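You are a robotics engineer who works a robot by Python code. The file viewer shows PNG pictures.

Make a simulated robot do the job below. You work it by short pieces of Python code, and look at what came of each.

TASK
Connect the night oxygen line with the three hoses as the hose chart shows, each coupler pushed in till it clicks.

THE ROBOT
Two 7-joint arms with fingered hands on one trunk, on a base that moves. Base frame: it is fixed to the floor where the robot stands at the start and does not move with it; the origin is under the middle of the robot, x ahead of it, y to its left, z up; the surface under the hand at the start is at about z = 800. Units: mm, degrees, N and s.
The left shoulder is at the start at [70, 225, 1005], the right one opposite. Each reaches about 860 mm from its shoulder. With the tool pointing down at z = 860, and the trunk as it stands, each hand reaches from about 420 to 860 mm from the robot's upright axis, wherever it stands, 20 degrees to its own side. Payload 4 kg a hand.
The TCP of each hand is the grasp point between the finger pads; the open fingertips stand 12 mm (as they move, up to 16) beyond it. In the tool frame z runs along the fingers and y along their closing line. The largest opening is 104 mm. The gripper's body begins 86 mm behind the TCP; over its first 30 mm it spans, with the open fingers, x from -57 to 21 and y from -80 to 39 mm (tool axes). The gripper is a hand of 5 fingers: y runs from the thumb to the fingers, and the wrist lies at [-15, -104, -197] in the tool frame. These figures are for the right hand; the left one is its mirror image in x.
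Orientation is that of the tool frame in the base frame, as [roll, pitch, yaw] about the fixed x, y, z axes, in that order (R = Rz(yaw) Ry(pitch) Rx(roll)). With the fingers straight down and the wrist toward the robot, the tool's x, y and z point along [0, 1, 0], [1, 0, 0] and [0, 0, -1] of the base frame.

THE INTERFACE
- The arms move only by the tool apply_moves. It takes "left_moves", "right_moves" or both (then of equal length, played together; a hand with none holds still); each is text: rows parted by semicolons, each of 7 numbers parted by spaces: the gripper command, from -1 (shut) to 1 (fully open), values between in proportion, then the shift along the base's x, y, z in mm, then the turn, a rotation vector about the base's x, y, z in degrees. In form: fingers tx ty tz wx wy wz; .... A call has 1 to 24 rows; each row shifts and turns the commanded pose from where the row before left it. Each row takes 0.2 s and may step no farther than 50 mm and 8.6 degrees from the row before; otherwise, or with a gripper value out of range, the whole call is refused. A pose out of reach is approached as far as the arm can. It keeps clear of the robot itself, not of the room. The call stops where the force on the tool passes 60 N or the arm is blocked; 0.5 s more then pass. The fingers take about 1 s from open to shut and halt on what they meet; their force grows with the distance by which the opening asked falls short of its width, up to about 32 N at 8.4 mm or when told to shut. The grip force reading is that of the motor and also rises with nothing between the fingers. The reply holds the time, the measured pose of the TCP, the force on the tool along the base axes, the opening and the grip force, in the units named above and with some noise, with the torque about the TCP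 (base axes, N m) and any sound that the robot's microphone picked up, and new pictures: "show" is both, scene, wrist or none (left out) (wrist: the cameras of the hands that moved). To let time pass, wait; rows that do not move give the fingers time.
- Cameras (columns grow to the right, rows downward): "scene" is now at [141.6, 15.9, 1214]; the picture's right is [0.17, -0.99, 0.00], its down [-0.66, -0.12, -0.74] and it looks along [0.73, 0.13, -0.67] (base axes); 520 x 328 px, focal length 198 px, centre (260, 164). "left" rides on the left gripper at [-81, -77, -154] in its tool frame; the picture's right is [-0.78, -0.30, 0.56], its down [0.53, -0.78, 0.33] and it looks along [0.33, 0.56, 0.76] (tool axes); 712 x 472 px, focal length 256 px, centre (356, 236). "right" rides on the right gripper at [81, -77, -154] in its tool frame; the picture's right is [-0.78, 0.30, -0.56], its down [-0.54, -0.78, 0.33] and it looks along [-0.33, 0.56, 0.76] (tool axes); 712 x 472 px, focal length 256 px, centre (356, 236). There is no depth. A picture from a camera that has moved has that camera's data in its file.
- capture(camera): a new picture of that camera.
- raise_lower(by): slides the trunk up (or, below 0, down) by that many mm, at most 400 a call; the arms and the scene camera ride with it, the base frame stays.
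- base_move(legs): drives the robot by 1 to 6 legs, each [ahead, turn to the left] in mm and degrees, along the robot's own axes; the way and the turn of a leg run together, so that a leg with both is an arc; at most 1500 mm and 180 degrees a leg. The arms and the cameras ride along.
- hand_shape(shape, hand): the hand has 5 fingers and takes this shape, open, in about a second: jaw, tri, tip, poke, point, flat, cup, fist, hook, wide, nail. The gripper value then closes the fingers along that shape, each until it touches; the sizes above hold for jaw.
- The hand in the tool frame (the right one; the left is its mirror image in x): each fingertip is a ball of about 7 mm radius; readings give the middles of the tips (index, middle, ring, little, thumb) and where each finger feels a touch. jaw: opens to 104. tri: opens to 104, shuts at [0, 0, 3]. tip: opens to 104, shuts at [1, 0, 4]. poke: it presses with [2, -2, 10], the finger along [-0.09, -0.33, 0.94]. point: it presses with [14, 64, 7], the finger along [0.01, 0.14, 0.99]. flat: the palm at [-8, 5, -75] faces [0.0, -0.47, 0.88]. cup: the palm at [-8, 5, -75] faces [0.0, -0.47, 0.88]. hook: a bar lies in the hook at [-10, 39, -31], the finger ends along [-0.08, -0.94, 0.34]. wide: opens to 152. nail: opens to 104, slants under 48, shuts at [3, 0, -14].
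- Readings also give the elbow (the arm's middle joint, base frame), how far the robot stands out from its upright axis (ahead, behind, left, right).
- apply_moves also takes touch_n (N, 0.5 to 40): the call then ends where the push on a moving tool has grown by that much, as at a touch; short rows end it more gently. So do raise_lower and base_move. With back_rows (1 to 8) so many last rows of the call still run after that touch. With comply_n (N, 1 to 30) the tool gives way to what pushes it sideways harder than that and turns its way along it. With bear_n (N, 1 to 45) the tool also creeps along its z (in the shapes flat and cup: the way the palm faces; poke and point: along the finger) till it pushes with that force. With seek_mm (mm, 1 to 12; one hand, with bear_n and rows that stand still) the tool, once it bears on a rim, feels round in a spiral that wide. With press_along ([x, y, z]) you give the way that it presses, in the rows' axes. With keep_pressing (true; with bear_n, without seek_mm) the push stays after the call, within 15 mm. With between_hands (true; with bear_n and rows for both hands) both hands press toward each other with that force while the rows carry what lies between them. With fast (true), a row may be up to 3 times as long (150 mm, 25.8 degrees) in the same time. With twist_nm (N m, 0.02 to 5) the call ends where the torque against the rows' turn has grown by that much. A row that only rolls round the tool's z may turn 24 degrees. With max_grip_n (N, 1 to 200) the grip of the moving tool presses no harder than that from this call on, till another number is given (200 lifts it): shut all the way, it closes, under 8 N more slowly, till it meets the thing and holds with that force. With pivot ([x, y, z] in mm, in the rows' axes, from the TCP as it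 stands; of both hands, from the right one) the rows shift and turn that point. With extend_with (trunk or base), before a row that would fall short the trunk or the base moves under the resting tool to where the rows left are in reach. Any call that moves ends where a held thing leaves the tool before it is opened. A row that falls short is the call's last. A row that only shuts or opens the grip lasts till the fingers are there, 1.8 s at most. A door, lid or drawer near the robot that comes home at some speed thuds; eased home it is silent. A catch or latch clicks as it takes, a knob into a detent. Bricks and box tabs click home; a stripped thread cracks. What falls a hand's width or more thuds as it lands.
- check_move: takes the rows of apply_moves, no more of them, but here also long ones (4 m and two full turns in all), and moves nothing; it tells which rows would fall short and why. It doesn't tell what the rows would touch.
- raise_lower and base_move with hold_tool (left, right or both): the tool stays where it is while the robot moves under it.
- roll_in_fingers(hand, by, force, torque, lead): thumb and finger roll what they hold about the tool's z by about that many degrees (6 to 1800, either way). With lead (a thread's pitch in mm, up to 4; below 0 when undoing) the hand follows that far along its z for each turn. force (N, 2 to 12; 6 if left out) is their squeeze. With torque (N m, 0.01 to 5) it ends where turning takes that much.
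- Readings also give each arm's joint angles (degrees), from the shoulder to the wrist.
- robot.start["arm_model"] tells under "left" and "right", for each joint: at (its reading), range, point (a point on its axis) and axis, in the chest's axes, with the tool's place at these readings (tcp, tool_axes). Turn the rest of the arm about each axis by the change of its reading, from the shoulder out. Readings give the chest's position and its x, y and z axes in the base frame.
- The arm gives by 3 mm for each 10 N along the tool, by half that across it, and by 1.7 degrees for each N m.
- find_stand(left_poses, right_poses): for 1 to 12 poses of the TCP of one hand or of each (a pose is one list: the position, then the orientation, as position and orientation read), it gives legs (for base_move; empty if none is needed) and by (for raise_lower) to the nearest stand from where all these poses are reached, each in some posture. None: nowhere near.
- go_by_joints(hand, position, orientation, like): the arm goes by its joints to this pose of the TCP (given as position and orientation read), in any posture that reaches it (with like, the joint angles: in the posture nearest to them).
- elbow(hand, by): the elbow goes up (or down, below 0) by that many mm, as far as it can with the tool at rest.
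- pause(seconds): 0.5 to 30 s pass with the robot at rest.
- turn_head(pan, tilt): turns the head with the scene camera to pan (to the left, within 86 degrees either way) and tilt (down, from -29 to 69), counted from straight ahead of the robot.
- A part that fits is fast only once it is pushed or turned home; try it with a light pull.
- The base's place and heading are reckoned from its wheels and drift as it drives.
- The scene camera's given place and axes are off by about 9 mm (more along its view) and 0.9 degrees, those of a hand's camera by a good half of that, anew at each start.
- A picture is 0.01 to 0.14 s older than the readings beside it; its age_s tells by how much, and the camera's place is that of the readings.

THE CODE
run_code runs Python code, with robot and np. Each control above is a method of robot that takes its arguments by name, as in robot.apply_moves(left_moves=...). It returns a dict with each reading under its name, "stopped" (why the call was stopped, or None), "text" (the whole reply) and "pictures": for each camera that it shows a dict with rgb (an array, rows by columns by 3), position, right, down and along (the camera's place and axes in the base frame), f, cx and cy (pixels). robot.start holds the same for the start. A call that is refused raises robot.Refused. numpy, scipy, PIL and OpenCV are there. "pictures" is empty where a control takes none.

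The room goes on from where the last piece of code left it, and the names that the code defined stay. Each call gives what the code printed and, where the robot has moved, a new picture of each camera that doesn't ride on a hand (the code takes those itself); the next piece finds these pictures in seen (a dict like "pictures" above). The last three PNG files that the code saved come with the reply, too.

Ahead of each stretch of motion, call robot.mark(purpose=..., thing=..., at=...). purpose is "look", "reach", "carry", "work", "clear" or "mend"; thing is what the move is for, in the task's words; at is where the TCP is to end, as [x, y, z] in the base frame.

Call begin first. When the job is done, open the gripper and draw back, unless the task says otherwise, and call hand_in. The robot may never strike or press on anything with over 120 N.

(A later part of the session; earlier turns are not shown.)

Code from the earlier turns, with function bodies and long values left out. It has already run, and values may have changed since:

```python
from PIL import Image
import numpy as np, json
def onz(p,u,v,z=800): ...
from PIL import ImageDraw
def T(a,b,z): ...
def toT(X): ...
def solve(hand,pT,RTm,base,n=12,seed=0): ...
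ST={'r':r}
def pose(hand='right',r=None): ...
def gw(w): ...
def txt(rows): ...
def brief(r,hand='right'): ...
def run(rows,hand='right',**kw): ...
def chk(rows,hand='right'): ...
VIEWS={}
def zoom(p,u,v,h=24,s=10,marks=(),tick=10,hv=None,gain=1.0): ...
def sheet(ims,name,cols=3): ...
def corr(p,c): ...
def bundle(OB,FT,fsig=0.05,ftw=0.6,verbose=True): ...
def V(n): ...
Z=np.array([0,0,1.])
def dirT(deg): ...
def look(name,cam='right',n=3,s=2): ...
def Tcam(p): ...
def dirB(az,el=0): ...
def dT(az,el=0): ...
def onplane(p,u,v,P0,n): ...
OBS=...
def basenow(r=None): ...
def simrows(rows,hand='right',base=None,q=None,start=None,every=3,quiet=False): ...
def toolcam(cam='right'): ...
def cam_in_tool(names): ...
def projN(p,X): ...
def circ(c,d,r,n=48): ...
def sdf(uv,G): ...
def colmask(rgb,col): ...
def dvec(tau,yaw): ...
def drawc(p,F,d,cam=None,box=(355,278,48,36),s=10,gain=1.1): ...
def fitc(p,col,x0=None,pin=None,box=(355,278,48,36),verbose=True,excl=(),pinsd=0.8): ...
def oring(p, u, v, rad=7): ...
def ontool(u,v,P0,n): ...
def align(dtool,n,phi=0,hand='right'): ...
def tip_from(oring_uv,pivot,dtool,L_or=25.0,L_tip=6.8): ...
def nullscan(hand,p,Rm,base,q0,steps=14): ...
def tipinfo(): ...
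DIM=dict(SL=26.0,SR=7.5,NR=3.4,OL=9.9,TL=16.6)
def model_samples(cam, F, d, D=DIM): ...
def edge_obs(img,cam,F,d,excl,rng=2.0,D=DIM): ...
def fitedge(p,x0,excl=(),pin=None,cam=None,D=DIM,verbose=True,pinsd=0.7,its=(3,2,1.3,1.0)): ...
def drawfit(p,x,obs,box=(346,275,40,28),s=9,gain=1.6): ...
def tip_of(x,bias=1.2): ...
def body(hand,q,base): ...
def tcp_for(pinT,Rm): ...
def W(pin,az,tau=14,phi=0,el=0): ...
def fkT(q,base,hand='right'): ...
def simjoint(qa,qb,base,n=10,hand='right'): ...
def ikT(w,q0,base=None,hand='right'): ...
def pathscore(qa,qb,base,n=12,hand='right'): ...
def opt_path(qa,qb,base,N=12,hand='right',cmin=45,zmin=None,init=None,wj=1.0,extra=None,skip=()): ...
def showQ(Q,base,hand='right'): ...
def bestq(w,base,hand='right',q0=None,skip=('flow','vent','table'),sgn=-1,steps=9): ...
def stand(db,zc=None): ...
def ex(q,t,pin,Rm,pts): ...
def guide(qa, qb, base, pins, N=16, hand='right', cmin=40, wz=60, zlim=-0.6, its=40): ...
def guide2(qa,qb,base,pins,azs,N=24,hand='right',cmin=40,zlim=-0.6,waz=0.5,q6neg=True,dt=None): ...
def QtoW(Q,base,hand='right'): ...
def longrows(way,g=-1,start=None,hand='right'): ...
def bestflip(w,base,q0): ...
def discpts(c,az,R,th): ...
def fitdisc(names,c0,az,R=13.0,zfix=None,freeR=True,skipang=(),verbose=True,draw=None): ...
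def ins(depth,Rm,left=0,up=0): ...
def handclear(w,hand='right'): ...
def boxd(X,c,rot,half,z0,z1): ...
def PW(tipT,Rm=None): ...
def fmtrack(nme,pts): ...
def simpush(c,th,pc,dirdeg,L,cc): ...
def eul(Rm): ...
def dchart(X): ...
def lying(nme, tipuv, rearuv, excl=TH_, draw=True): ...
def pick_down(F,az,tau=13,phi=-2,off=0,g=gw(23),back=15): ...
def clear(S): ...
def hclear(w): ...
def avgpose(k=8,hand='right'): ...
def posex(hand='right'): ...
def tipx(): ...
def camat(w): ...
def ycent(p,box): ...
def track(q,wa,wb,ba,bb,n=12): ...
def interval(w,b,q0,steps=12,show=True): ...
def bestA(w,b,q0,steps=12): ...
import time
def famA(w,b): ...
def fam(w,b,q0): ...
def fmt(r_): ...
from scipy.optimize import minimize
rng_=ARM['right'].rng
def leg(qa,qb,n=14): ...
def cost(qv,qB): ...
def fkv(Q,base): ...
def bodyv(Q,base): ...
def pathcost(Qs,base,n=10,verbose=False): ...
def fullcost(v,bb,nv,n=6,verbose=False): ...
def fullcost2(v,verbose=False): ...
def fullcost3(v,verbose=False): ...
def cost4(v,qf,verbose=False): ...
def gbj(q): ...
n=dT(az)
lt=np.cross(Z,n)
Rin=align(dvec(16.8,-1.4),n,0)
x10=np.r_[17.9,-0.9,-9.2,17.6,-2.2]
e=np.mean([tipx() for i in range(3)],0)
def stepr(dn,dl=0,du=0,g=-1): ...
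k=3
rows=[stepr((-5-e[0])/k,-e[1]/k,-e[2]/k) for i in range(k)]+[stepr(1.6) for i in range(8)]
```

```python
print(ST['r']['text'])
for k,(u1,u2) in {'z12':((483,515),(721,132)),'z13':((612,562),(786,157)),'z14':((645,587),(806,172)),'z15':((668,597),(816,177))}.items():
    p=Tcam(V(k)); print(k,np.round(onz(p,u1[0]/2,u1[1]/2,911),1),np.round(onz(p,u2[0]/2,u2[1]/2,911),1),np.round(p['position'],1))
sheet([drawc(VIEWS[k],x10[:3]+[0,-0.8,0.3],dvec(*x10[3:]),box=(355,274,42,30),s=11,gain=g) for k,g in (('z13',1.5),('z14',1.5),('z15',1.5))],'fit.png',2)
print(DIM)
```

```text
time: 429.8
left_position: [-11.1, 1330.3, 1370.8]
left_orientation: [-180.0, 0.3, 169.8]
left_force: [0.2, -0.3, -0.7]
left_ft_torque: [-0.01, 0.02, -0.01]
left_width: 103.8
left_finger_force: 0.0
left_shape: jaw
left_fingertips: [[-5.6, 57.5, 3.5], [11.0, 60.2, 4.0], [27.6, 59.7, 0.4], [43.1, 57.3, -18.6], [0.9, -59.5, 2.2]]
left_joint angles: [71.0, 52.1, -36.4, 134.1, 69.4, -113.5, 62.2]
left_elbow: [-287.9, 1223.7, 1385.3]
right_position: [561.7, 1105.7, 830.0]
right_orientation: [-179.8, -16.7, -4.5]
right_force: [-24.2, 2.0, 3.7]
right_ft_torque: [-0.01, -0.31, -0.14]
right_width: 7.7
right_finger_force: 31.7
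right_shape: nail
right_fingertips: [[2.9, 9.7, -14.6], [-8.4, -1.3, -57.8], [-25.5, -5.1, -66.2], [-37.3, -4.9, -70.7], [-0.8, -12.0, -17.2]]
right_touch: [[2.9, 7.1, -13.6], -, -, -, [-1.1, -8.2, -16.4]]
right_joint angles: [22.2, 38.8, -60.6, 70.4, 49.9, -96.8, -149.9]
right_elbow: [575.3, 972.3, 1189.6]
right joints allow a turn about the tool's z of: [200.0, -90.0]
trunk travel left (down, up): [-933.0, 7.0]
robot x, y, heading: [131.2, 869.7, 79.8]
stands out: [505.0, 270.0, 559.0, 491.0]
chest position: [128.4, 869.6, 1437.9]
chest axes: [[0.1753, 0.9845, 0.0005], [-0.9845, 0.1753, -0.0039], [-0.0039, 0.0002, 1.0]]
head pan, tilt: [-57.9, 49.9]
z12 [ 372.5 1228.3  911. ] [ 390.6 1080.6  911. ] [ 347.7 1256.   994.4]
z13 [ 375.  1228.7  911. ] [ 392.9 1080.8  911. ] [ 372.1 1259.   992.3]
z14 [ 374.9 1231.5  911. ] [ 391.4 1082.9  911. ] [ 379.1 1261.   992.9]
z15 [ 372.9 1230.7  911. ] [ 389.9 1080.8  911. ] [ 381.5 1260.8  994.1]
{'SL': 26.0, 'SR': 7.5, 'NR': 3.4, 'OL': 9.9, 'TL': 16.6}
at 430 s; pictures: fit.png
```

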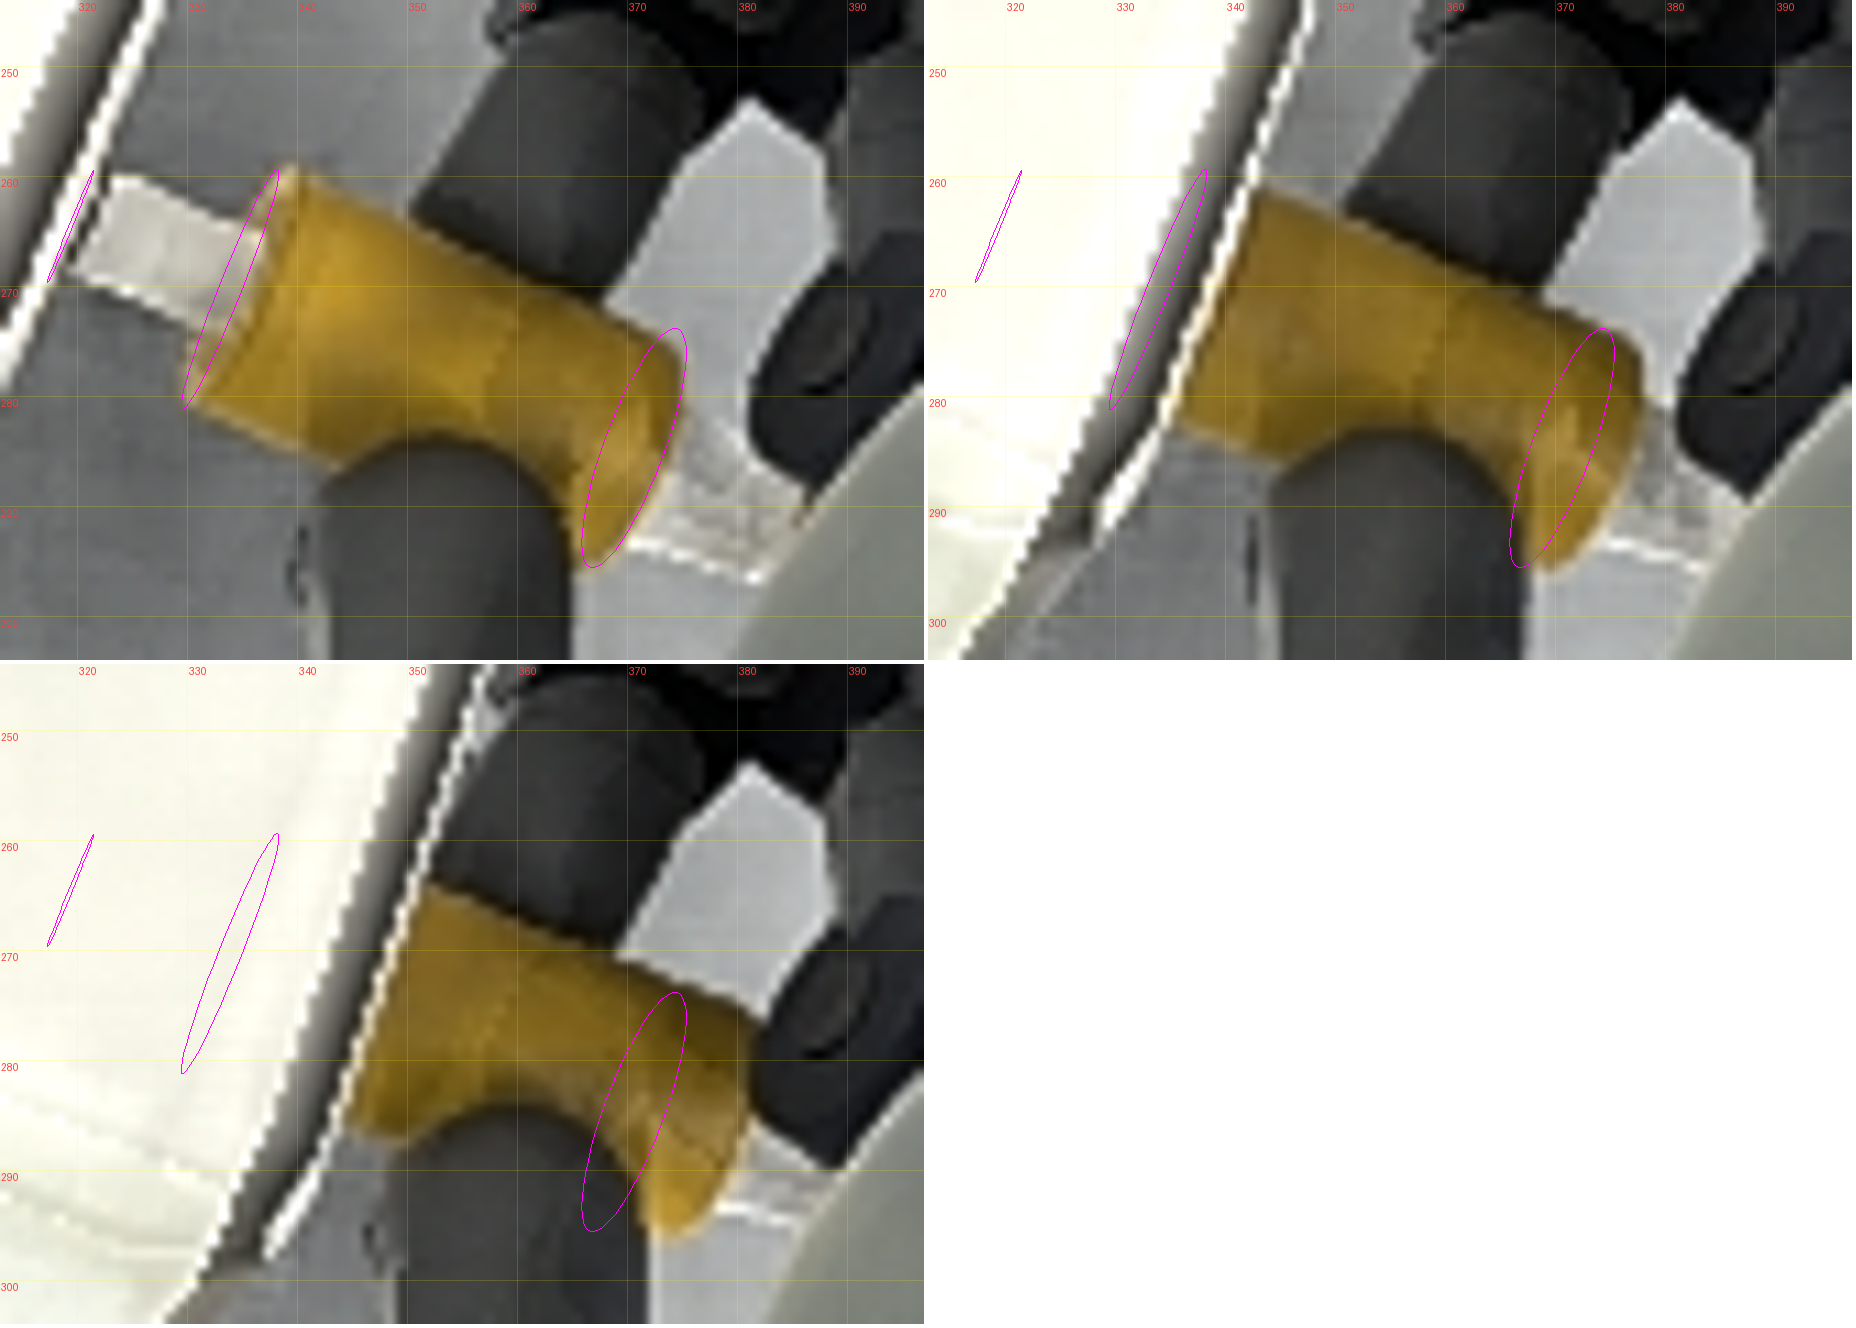

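```python
p0,R0=pose(); piv=(R0@np.array([1.5,-1.2,-15.5])).tolist()
r=run([np.r_[-1,n*0.4,0,0,-2.0] for i in range(3)],pivot=piv); tipx(); print(r['right_ft_torque']); look('z16','right')
```

```text
t 431.0 stop None | T [ 365.4 1188.1  829.9] ori [-179.8, -16.8, -10.3] F [-17.3, 2.5, 3.8] w 7.6 gf 31.8 q [22.3, 38.6, -58.4, 68.0, 52.2, -96.8, -148.1] elb [ 400.6 1057.1 1195.6]
   >> right joints allow a turn about the tool's z of: [190.0, -90.0] | heard: snap
   tip depth 20.2 left -3.3 up 0.5 | F along -17.4 left 1.6 up 3.8 [4.0, 9.8, -14.1] [-1.5, -11.8, -17.0] [[3.2, 6.2, -13.9], None, None, None, [-1.6, -6.9, -16.4]]
[-0.02, -0.25, -0.06]
at 431 s; pictures: scene, z16.png
```

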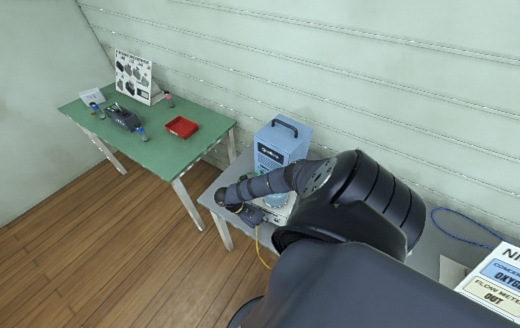

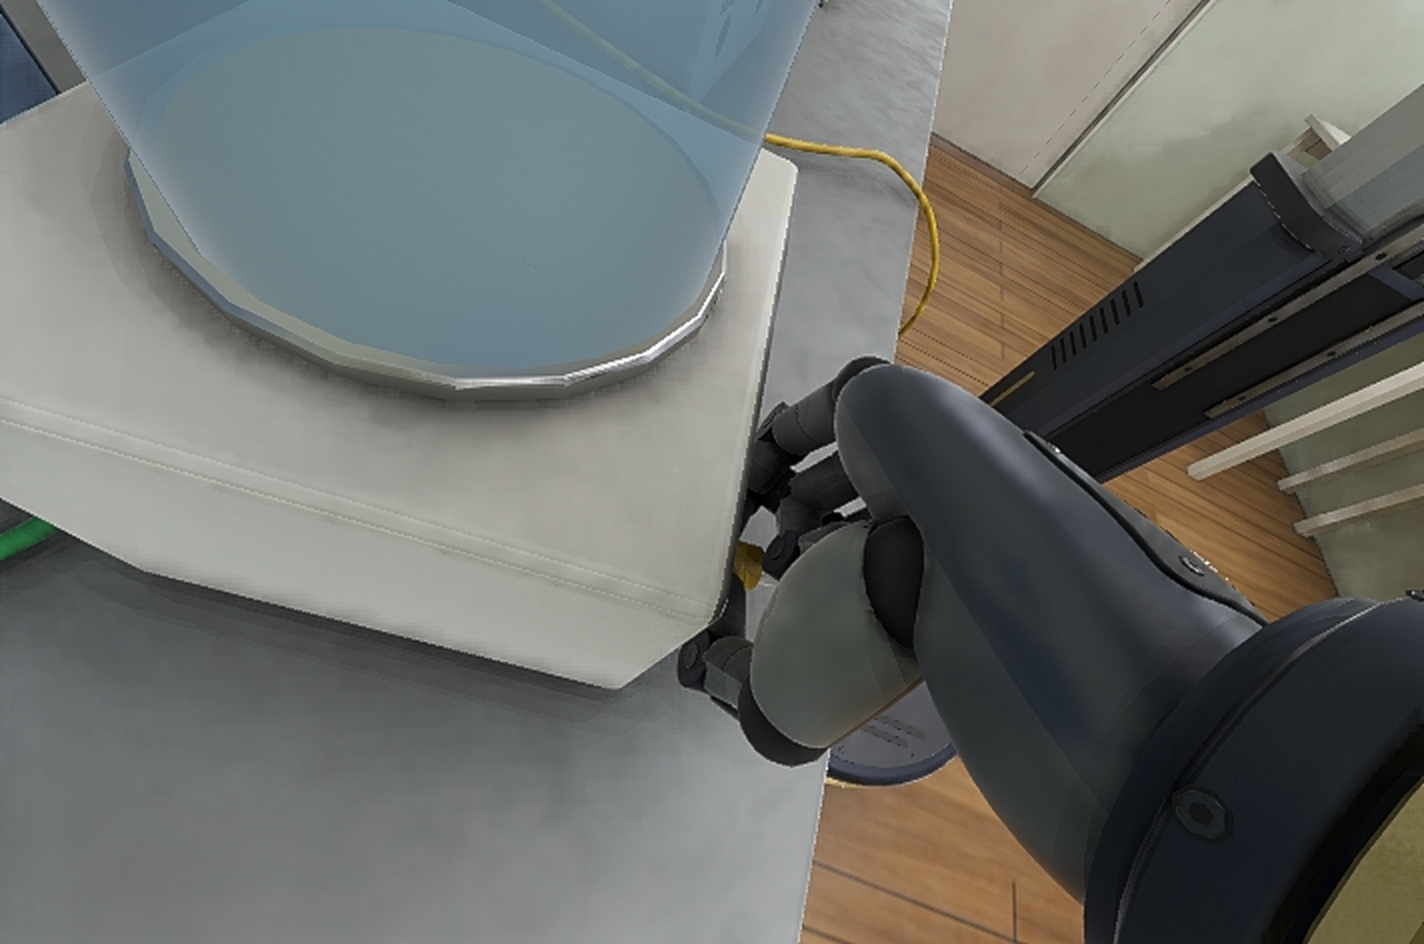

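```python
r=run([stepr(-1.8) for i in range(8)]+[stepr(0),stepr(0)]); tipx(); look('z17','right')
```

```text
t 433.1 stop None | T [ 363.8 1187.1  829.2] ori [-179.9, -17.1, -10.5] F [2.4, 1.5, 4.6] w 6.9 gf 32.1 q [22.2, 38.2, -58.4, 68.3, 52.0, -97.4, -147.2] elb [ 397.4 1059.3 1188.8]
   >> right joints allow a turn about the tool's z of: [190.0, -90.0]
   tip depth 17.6 left -2.4 up -0.1 | F along 2.3 left 1.6 up 4.6 [4.0, 9.8, -14.1] [0.5, -12.1, -16.9] [[3.0, 6.9, -14.3], None, None, None, [1.4, -8.0, -15.1]]
at 433 s; pictures: scene, z17.png
```

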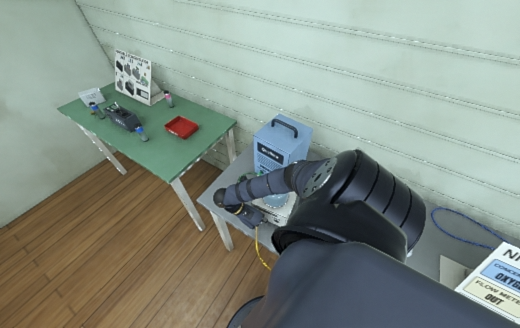

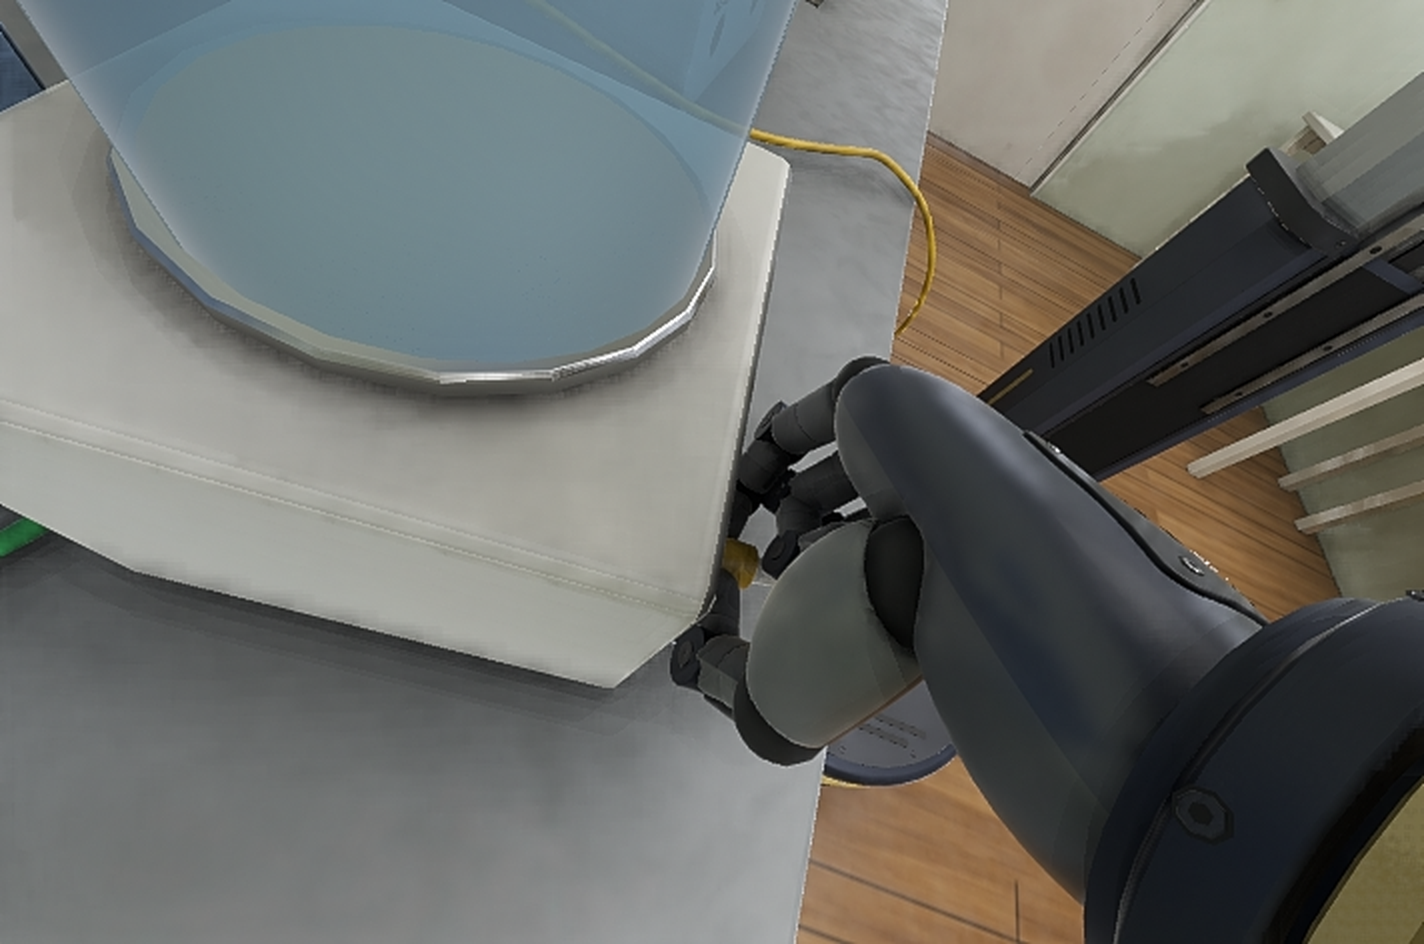

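```python
r=run([stepr(-1.5,0,0.5) for i in range(3)]+[stepr(0),stepr(0)]); tipx(); look('z18','right')
```

```text
t 434.4 stop None | T [ 363.  1186.8  829.4] ori [-179.9, -17.0, -10.3] F [7.6, 3.2, 3.5] w 6.8 gf 31.6 q [22.1, 38.2, -58.4, 68.7, 51.9, -97.5, -146.9] elb [ 397.4 1059.3 1188.8]
   >> right joints allow a turn about the tool's z of: [190.0, -90.0]
   tip depth 18.2 left -2.3 up 0.7 | F along 7.4 left 3.6 up 3.5 [4.0, 9.8, -14.1] [0.5, -12.1, -16.9] [[2.6, 6.4, -13.8], None, None, None, [0.9, -7.7, -15.1]]
at 434 s; pictures: scene, z18.png
```

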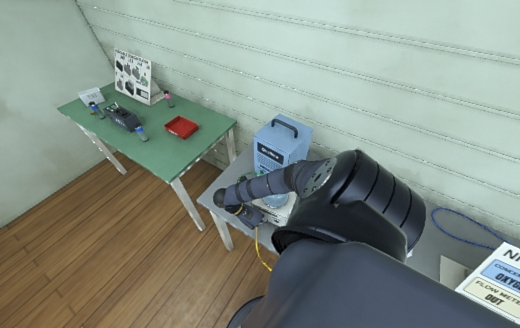

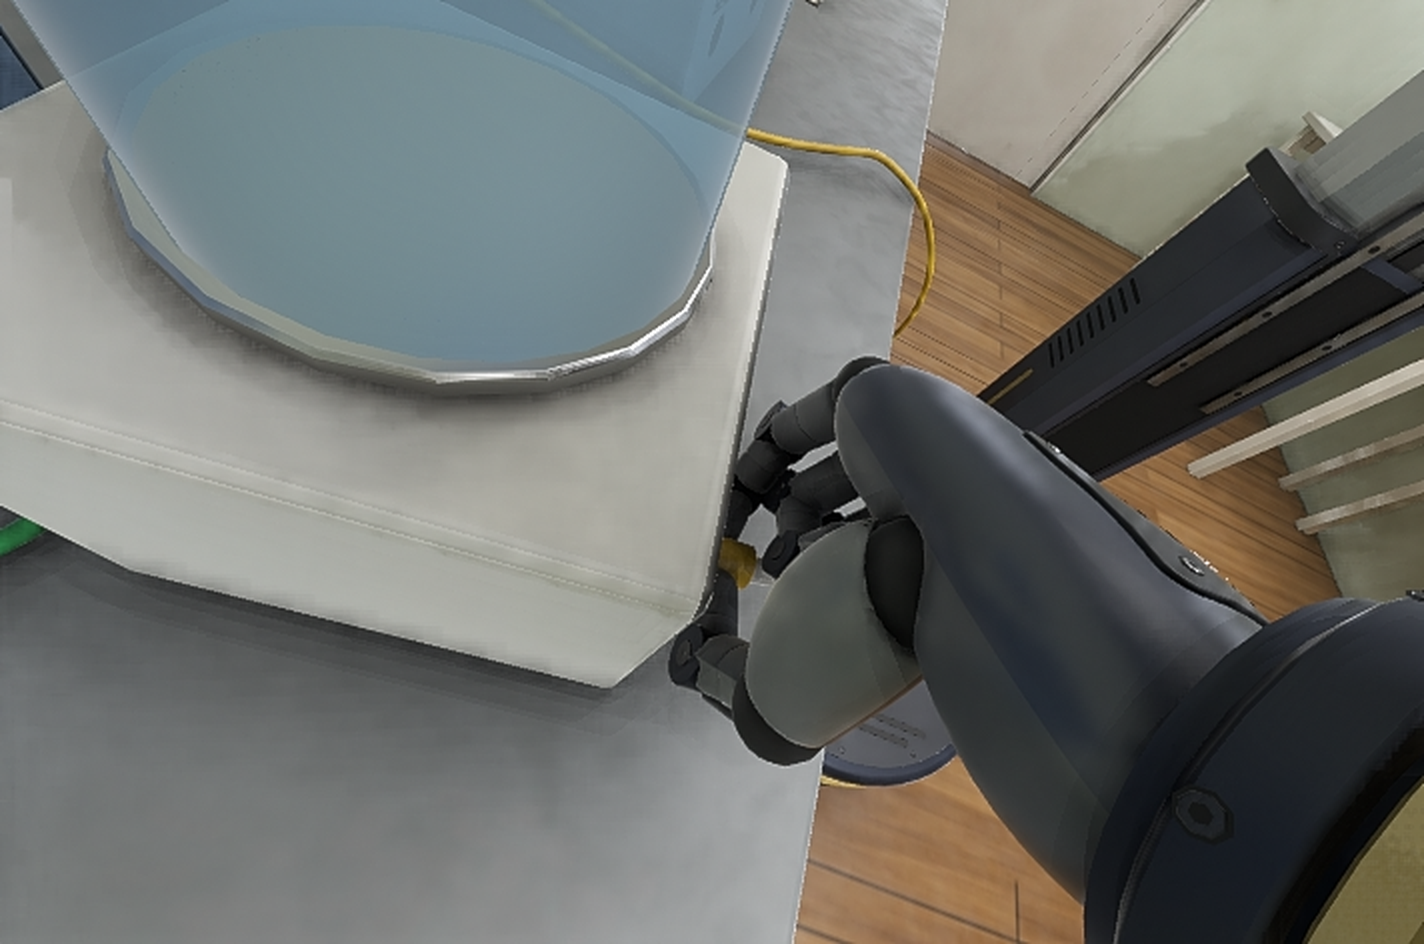

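```python
robot.mark(purpose='clear',thing='yellow hose coupler',at=T(335,1170,905).tolist())
rows=[stepr(2,0,0,gw(14)),stepr(0,0,0,gw(24)),stepr(0,0,0,gw(24)),stepr(-2,0,9,gw(24)),stepr(-5,0,18,gw(24)),stepr(-10,-6,26,gw(24)),stepr(-10,-10,22,gw(24))]
r=run(rows,max_grip_n=13); look('z19','right')
```

```text
t 436.9 stop None | T [ 333.8 1166.5  904.7] ori [-179.9, -16.8, -10.3] F [-0.1, -0.3, -1.1] w 24.9 gf 0.0 q [21.8, 46.6, -58.9, 90.9, 58.7, -105.8, -134.6] elb [ 433.8 1043.6 1219.9]
   >> right joints allow a turn about the tool's z of: [200.0, -100.0]
at 437 s; pictures: scene, z19.png
```

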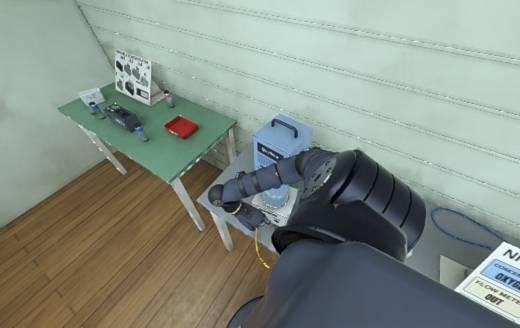

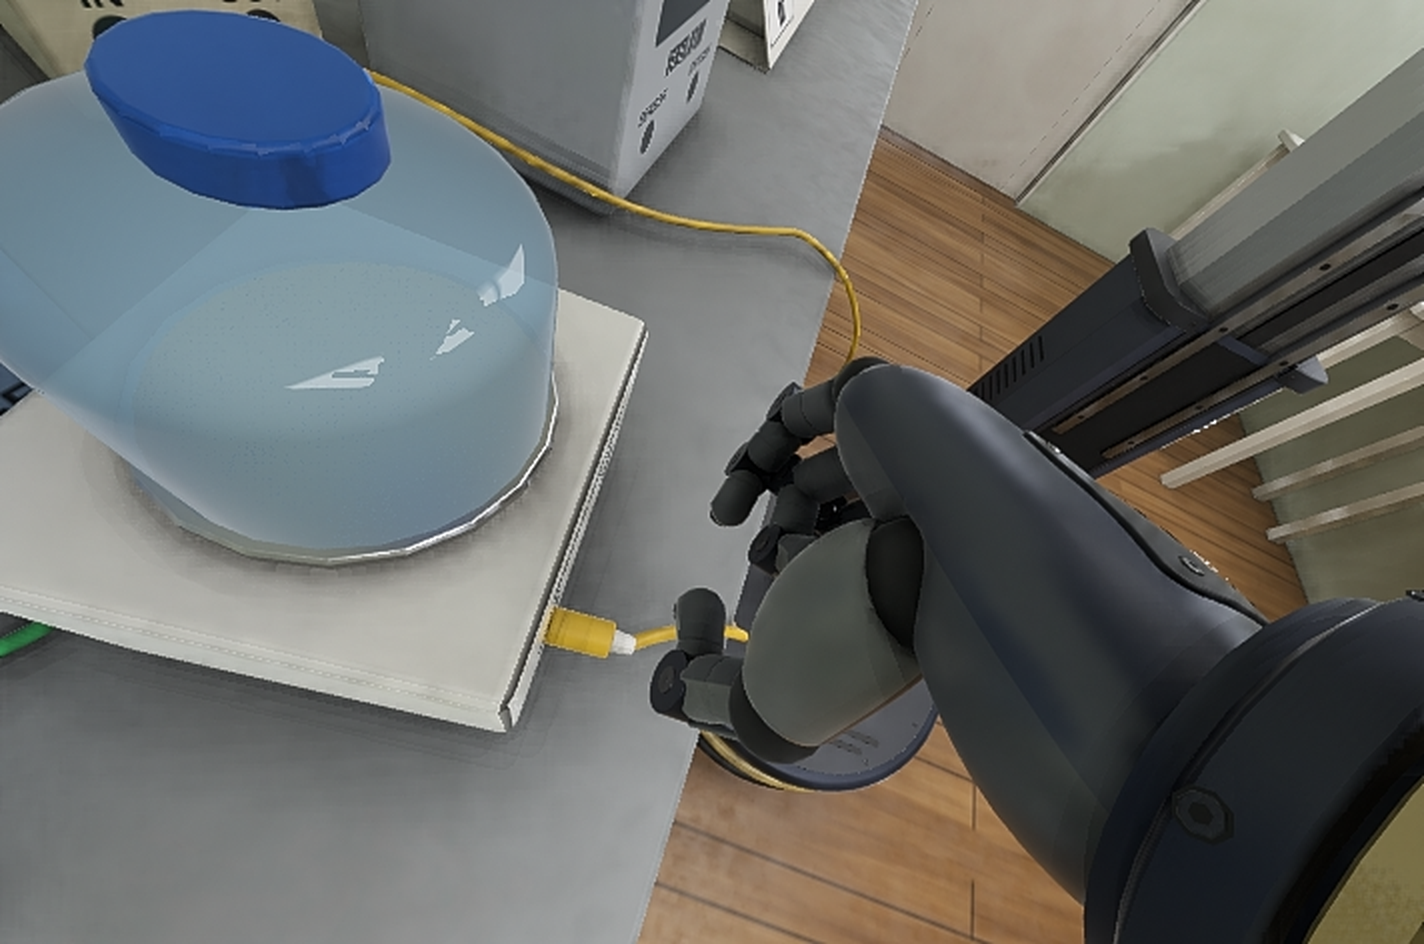

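```python
p=Tcam(V('z6'))
px=[(744,393),(722,388),(700,379),(660,361),(620,343),(585,333),(550,330),(522,336),(508,355),(508,378),(520,402),(545,422),(580,433),(610,431),(640,419),(665,408),(695,403),(722,407),(751,413)]
HB=np.array([onz(p,u/2,v/2,804)[:2] for u,v in px]); print(np.round(HB).astype(int).tolist(),np.linalg.norm(np.diff(HB,axis=0),axis=1).sum())
for uv,z in (((603,530),803),((510,465),952),((612,760),952),((770,487),803),((660,523),803)): print(uv,np.round(onz(p,uv[0]/2,uv[1]/2,z)))
zoom(VIEWS['z6'],320,200,80,9,hv=50,gain=1.4,marks=[(u/2,v/2) for u,v in px]).save('fit.png')
p3=Tcam(V('z3')); sheet([zoom(VIEWS['z3'],250,250,60,7,gain=1.4),zoom(VIEWS['z1'],60,100,60,7,gain=1.4)],'fit2.png',2)
```

```text
[[786, 110], [796, 165], [812, 211], [841, 284], [866, 348], [877, 401], [876, 453], [865, 494], [839, 521], [811, 531], [782, 528], [757, 507], [741, 469], [740, 425], [753, 369], [766, 315], [772, 248], [763, 188], [749, 116]] 928.0841062379325
(603, 530) [628. 487. 803.]
(510, 465) [659. 655. 952.]
(612, 760) [473. 659. 952.]
(770, 487) [621. 156. 803.]
(660, 523) [617. 406. 803.]
at 437 s; pictures: fit.png, fit2.png
```

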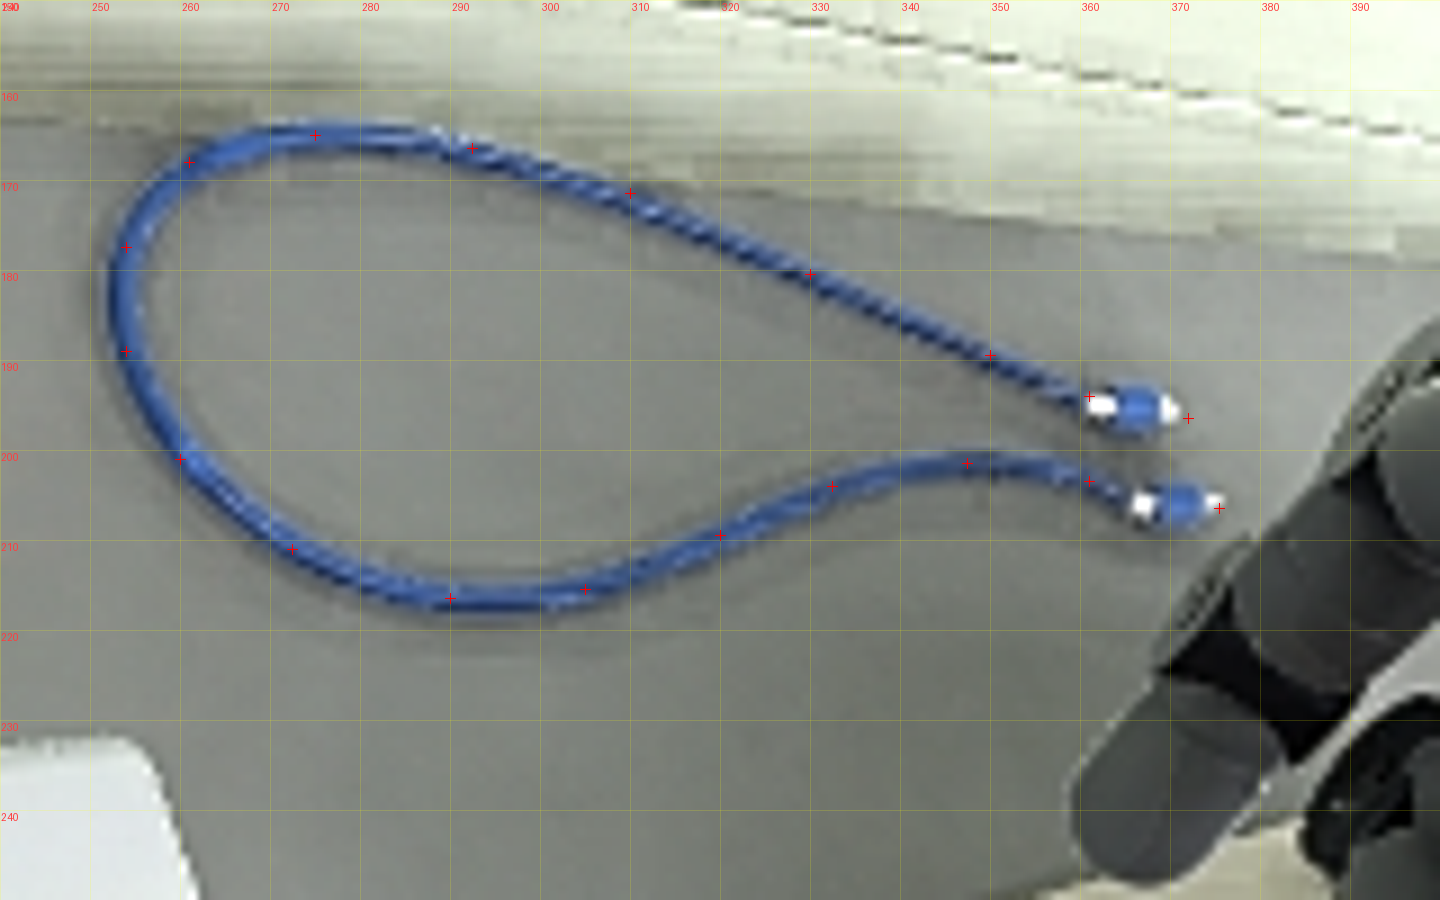

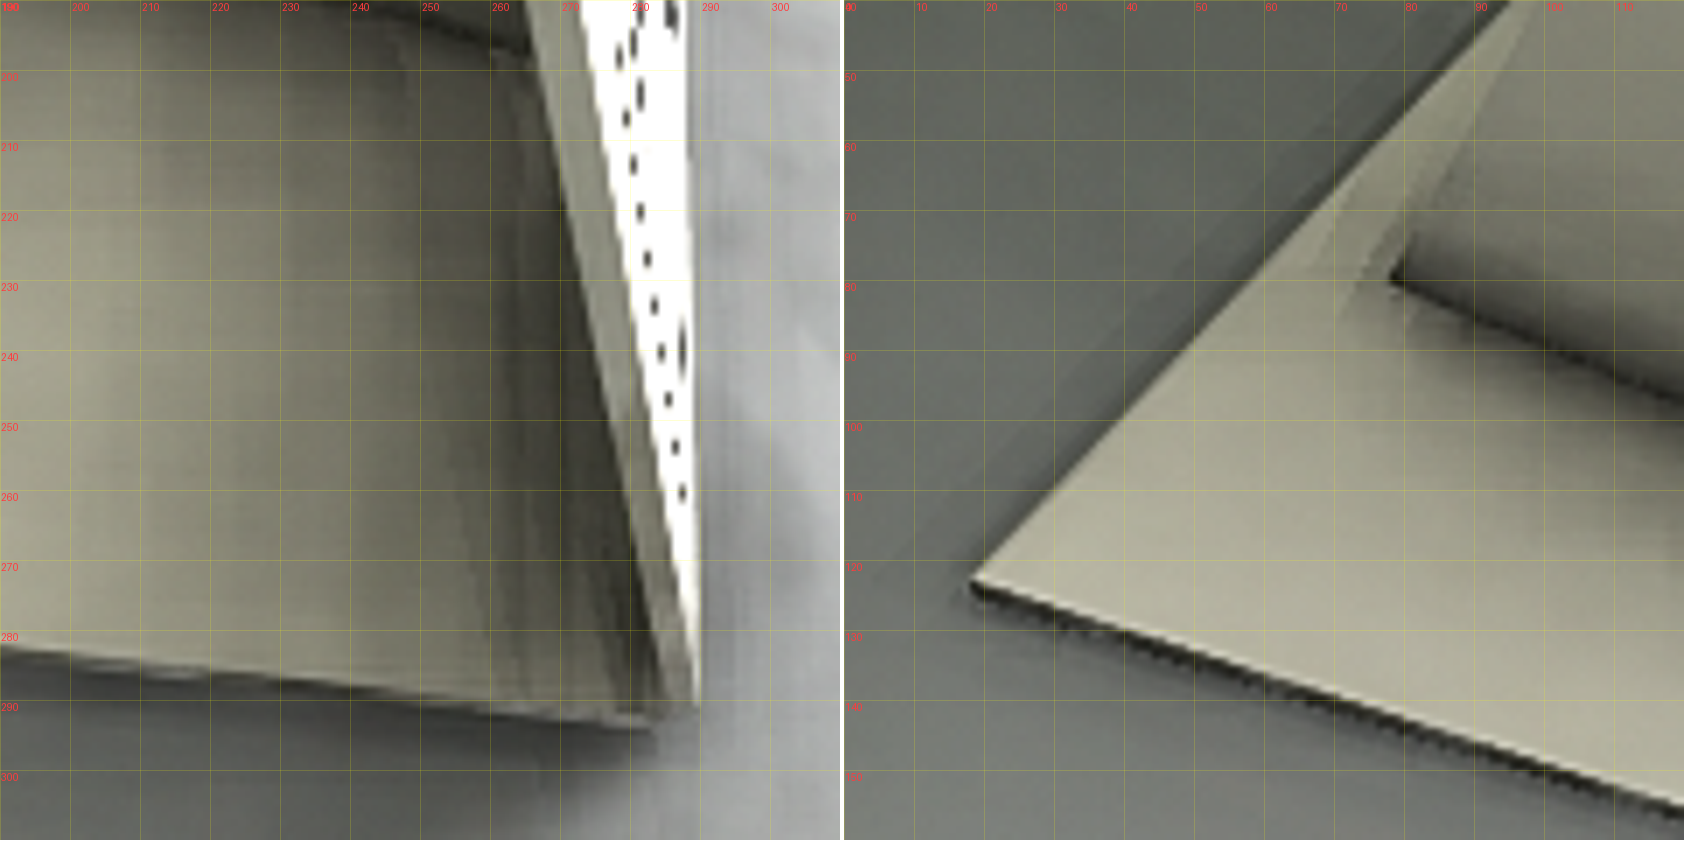

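```python
from scipy.interpolate import splprep,splev
HB[0]=[787,118]; HB[-1]=[750,122]
tck,u_=splprep(HB.T,s=60); P_=np.array(splev(np.linspace(0,1,2000),tck)).T; sl_=np.r_[0,np.cumsum(np.linalg.norm(np.diff(P_,axis=0),axis=1))]
NS=52; ds=sl_[-1]/NS; X0=np.c_[np.interp(np.arange(NS+1)*ds,sl_,P_[:,0]),np.interp(np.arange(NS+1)*ds,sl_,P_[:,1])]; print(sl_[-1],ds)
BOX=[(436,628,75,487),(475,662,652,885)]
def rodsim(path,k,Lb=80,mc=250,X=None,step=10,plate=True):
    X=X0.copy() if X is None else X.copy(); th=np.unwrap(np.arctan2(*np.diff(X,axis=0).T[::-1])); EI=np.full(NS-1,Lb**3/ds); EI[:2]*=30; EI[-2:]*=30
    mu=np.full(NS+1,ds); mu[1:3]+=mc/2; mu[-3:-1]+=mc/2; rad=np.full(NS+1,3.); rad[1:3]=7.5; rad[-3:-1]=7.5
    def build(th,pk):
        Y=np.r_[[[0,0]],np.cumsum(ds*np.c_[np.cos(th),np.sin(th)],0)]; return Y-Y[k]+pk
    pts=np.r_[[X[k]],path]; s=np.r_[0,np.cumsum(np.linalg.norm(np.diff(pts,axis=0),axis=1))]; out=[]
    I,J=np.meshgrid(np.arange(NS+1),np.arange(NS+1),indexing='ij')
    for sv in np.r_[np.arange(step,s[-1],step),s[-1]]:
        pk=np.array([np.interp(sv,s,pts[:,0]),np.interp(sv,s,pts[:,1])]); Xp=X
        def f(th):
            Y=build(th,pk); D=Y-Xp; nr=np.sqrt((D**2).sum(1)+0.25); dth=np.diff(th)
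            E=(mu*nr).sum()+0.5*(EI*dth**2).sum(); G=mu[:,None]*D/nr[:,None]
            for a0,a1,b0,b1 in BOX:
                C=np.c_[np.clip(Y[:,0],a0+12,a1-12),np.clip(Y[:,1],b0+12,b1-12)]; v=Y-C; dd=np.linalg.norm(v,axis=1)+1e-9; pen=np.maximum(0,12+rad+2-dd); E+=60*(pen**2).sum(); G-=(120*pen/dd)[:,None]*v
            t=np.c_[-np.sin(th),np.cos(th)]*ds; cs=np.cumsum(G,0); tot=cs[-1]
            g=np.where(np.arange(NS)>=k,((tot-cs[:-1])*t).sum(1),-(cs[:-1]*t).sum(1)); g[1:]+=EI*dth; g[:-1]-=EI*dth
            return E,g
        th=minimize(f,th,jac=True,method='L-BFGS-B',options=dict(maxiter=300)).x; X=build(th,pk); out.append(X)
    return out
def ends(X):
    o=[]
    for t_,r_ in ((X[0],X[2]),(X[-1],X[-3])):
        d=t_-r_; o.append((np.round(t_-d/np.linalg.norm(d)*31).astype(int).tolist(),round(np.degrees(np.arctan2(d[1],d[0])))))
    return o
def plot(sets,name='fit.png'):
    ims=[]
    for title,outs,path in sets:
        im=Image.new('RGB',(620,900),'white'); d=ImageDraw.Draw(im); m=lambda P:[(float(p[0]-270),float(850-p[1])) for p in P]
        for a0,a1,b0,b1 in BOX+[(283,877,-300,1500)]: d.polygon(m([(a0,b0),(a1,b0),(a1,b1),(a0,b1)]),outline='black')
        d.line(m(X0),fill=(200,200,255),width=2); d.line(m(path),fill='red')
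        for X,c in zip(outs,('blue','green','orange','purple')): d.line(m(X),fill=c,width=3); d.line(m(X[1:3]),fill=c,width=12); d.line(m(X[-3:-1]),fill=c,width=12)
        d.text((5,5),title,fill='black'); ims.append(im)
    sheet(ims,name,3)
print([(i,np.round(X0[i]).astype(int).tolist()) for i in range(20,36)])
t0=time.time(); sets=[]
for k,path in ((27,[(760,585),(660,575),(350,560)]),(27,[(760,585),(660,575),(420,560),(360,500),(350,330)]),(27,[(760,585),(660,575),(420,560),(360,500),(350,100)])):
    path=np.array(path,float); outs=[rodsim(path,k,Lb,step=15)[-1] for Lb in (55,80,105)]; print([ends(X) for X in outs],round(time.time()-t0)); sets.append(('k%d'%k,outs,np.r_[[X0[k]],path]))
plot(sets)
```

```text
915.1683031025748 17.599390444280285
[(20, [878, 454]), (21, [874, 471]), (22, [868, 488]), (23, [858, 502]), (24, [845, 515]), (25, [831, 524]), (26, [814, 529]), (27, [796, 529]), (28, [780, 523]), (29, [766, 513]), (30, [754, 500]), (31, [745, 484]), (32, [739, 468]), (33, [737, 450]), (34, [738, 433]), (35, [741, 415])]
[[([708, 359], -59), ([680, 381], -67)], [([707, 374], -57), ([682, 389], -67)], [([713, 384], -53), ([687, 406], -59)]] 3
[[([667, 430], -58), ([647, 458], -55)], [([668, 447], -48), ([647, 468], -38)], [([662, 468], -28), ([649, 475], -26)]] 8
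[[([476, 498], 13), ([439, 494], 67)], [([462, 502], 35), ([431, 488], 77)], [([449, 500], 52), ([428, 479], 85)]] 15
at 437 s; pictures: fit.png
```

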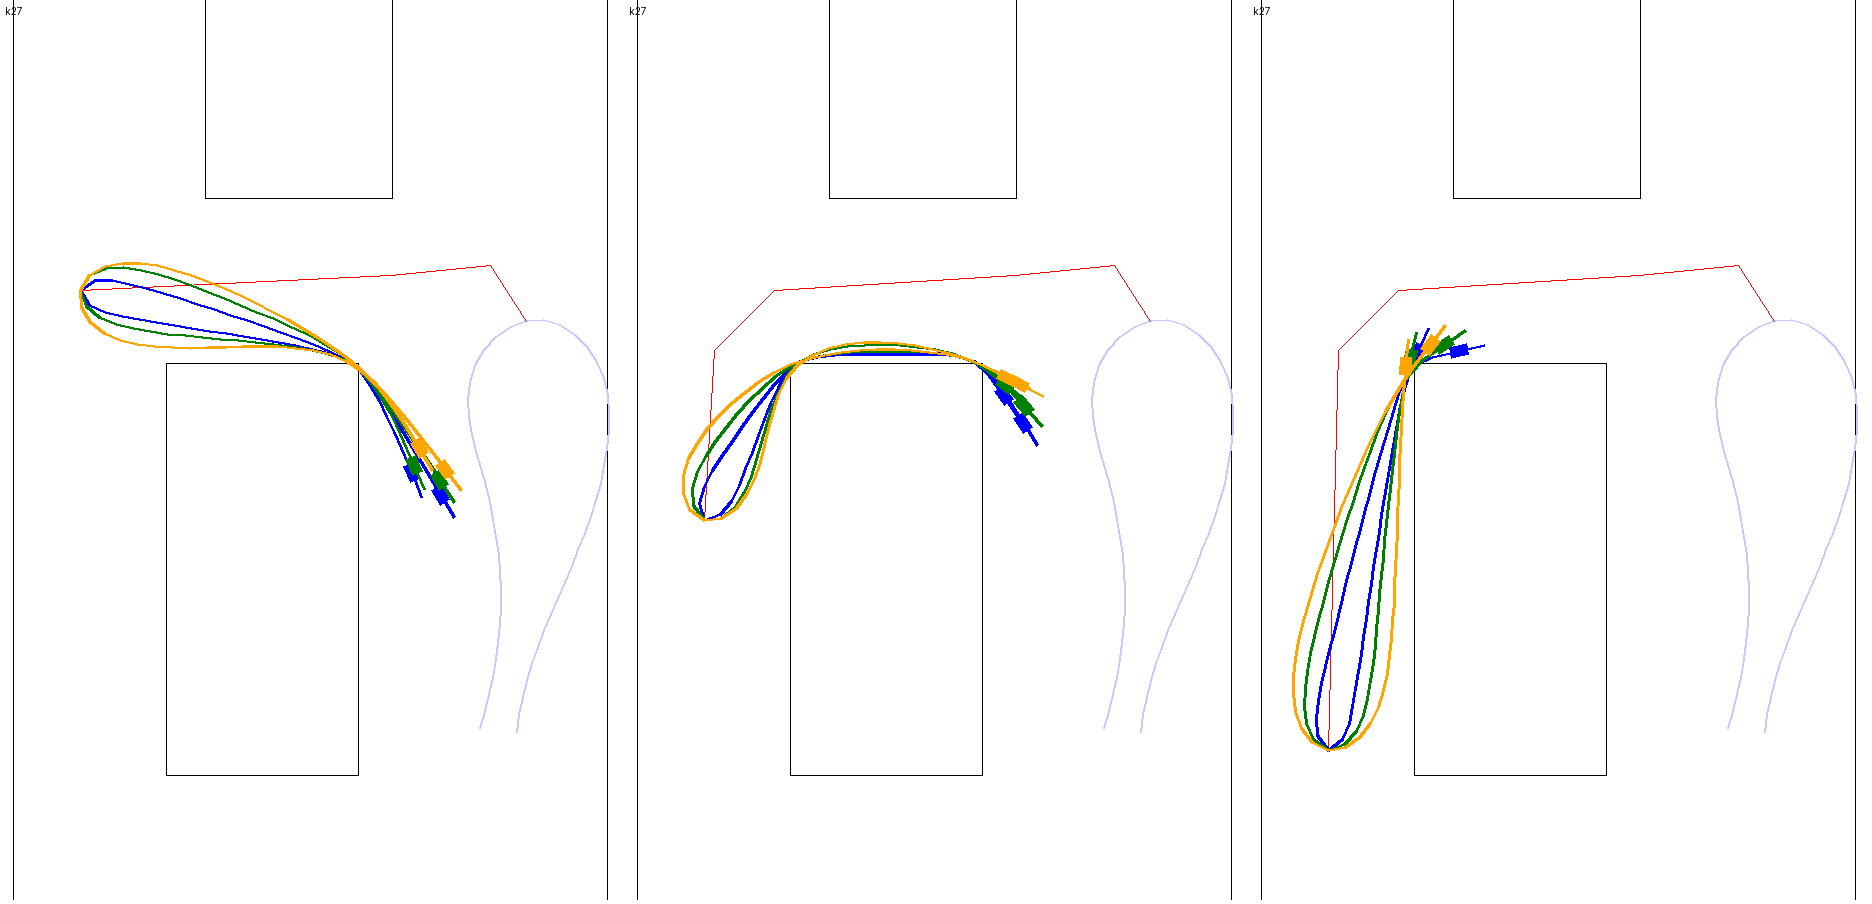

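```python
print(OBS)
def pickfeas(a,b,az,verbose=False):
    best=(-99,None)
    for tau,phi in ((13,0),(13,7),(20,7),(6,7)):
        w=W((a,b,808),az,tau,phi); hc=min(list(hclear(w).values())+[40])
        if hc<best[0]: continue
        wr=toT(w[0]+w[1]@np.array([-15,-104,-197]))
        for sb in (wr[1]-120,wr[1]+20,wr[1]+140):
            for zc in (1180,1260,1340,1420):
                dist=np.linalg.norm(wr-[207,sb,zc])
                if not 500<dist<632: continue
                bs=(-18,sb-70,90,zc); q,e=ikT(w,[10,75,-90,50,100,-70,-130.],bs)
                if e>2e-3: continue
                S,pts=body('right',q,bs); c=clear(S); k=min(c,key=c.get); m=np.minimum(q-rng_[:,0],rng_[:,1]-q).min(); sc=min(c[k],m*1.5)
                if sc>best[0]: best=(round(sc),tau,phi,round(sb-70),zc,k,round(c[k]),np.round(q).astype(int).tolist())
    return best
t0=time.time()
for a,b,az in ((707,374,-57),(665,430,-52),(735,330,-65),(735,480,-82),(715,540,-80),(700,500,-60),(590,535,-45),(540,590,-45),(680,500,-25)):
    print((a,b,az),pickfeas(a,b,az),round(time.time()-t0))
```

```text
{'vent': (array([475., 650., 800.]), array([667., 883., 952.])), 'hum': (array([ 366., 1085.,  800.]), array([ 528., 1255.,  910.])), 'bottle': (array([ 405., 1110.,  900.]), array([ 505., 1212.,  975.])), 'cap': (array([ 438., 1144.,  900.]), array([ 474., 1180., 1000.])), 'conc': (array([ 560., 1156.,  800.]), array([ 772., 1360., 1062.])), 'handle': (array([ 660., 1190., 1060.]), array([ 682., 1320., 1115.])), 'flow': (array([692., 833., 800.]), array([815., 977., 900.])), 'tube': (array([728., 890., 900.]), array([ 772.,  922., 1045.])), 'wall': (array([  895., -2000.,     0.]), array([1000., 3000., 3000.])), 'table': (array([ 283., -310.,  770.]), array([ 877., 1503.,  800.]))}
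(707, 374, -57) (4, 13, 7, 277, 1180, 'chart', 5, [21, 95, -80, 57, 126, -79, -169]) 2
(665, 430, -52) (-9, 13, 0, 349, 1180, 'chart', -9, [20, 98, -81, 68, 124, -79, -169]) 2
(735, 330, -65) (-8, 20, 7, 386, 1180, 'chart', -8, [94, 107, -145, 48, 110, -84, -172]) 3
(735, 480, -82) (-99, None) 4
(715, 540, -80) (15, 20, 7, 442, 1180, 'chart', 15, [20, 86, -76, 37, 130, -91, -155]) 4
(700, 500, -60) (13, 20, 7, 419, 1260, 'chart', 19, [16, 82, -80, 46, 124, -75, -164]) 6
(590, 535, -45) (12, 6, 7, 427, 1260, 'vent', 15, [18, 96, -84, 84, 120, -57, -164]) 7
(540, 590, -45) (-31, 6, 7, 622, 1420, 'vent', -31, [-27, 70, -53, 67, 117, -40, -172]) 8
(680, 500, -25) (12, 20, 7, 418, 1260, 'vent', 15, [19, 92, -85, 76, 98, -59, -164]) 12
at 437 s; pictures: none, as the robot has not moved
```

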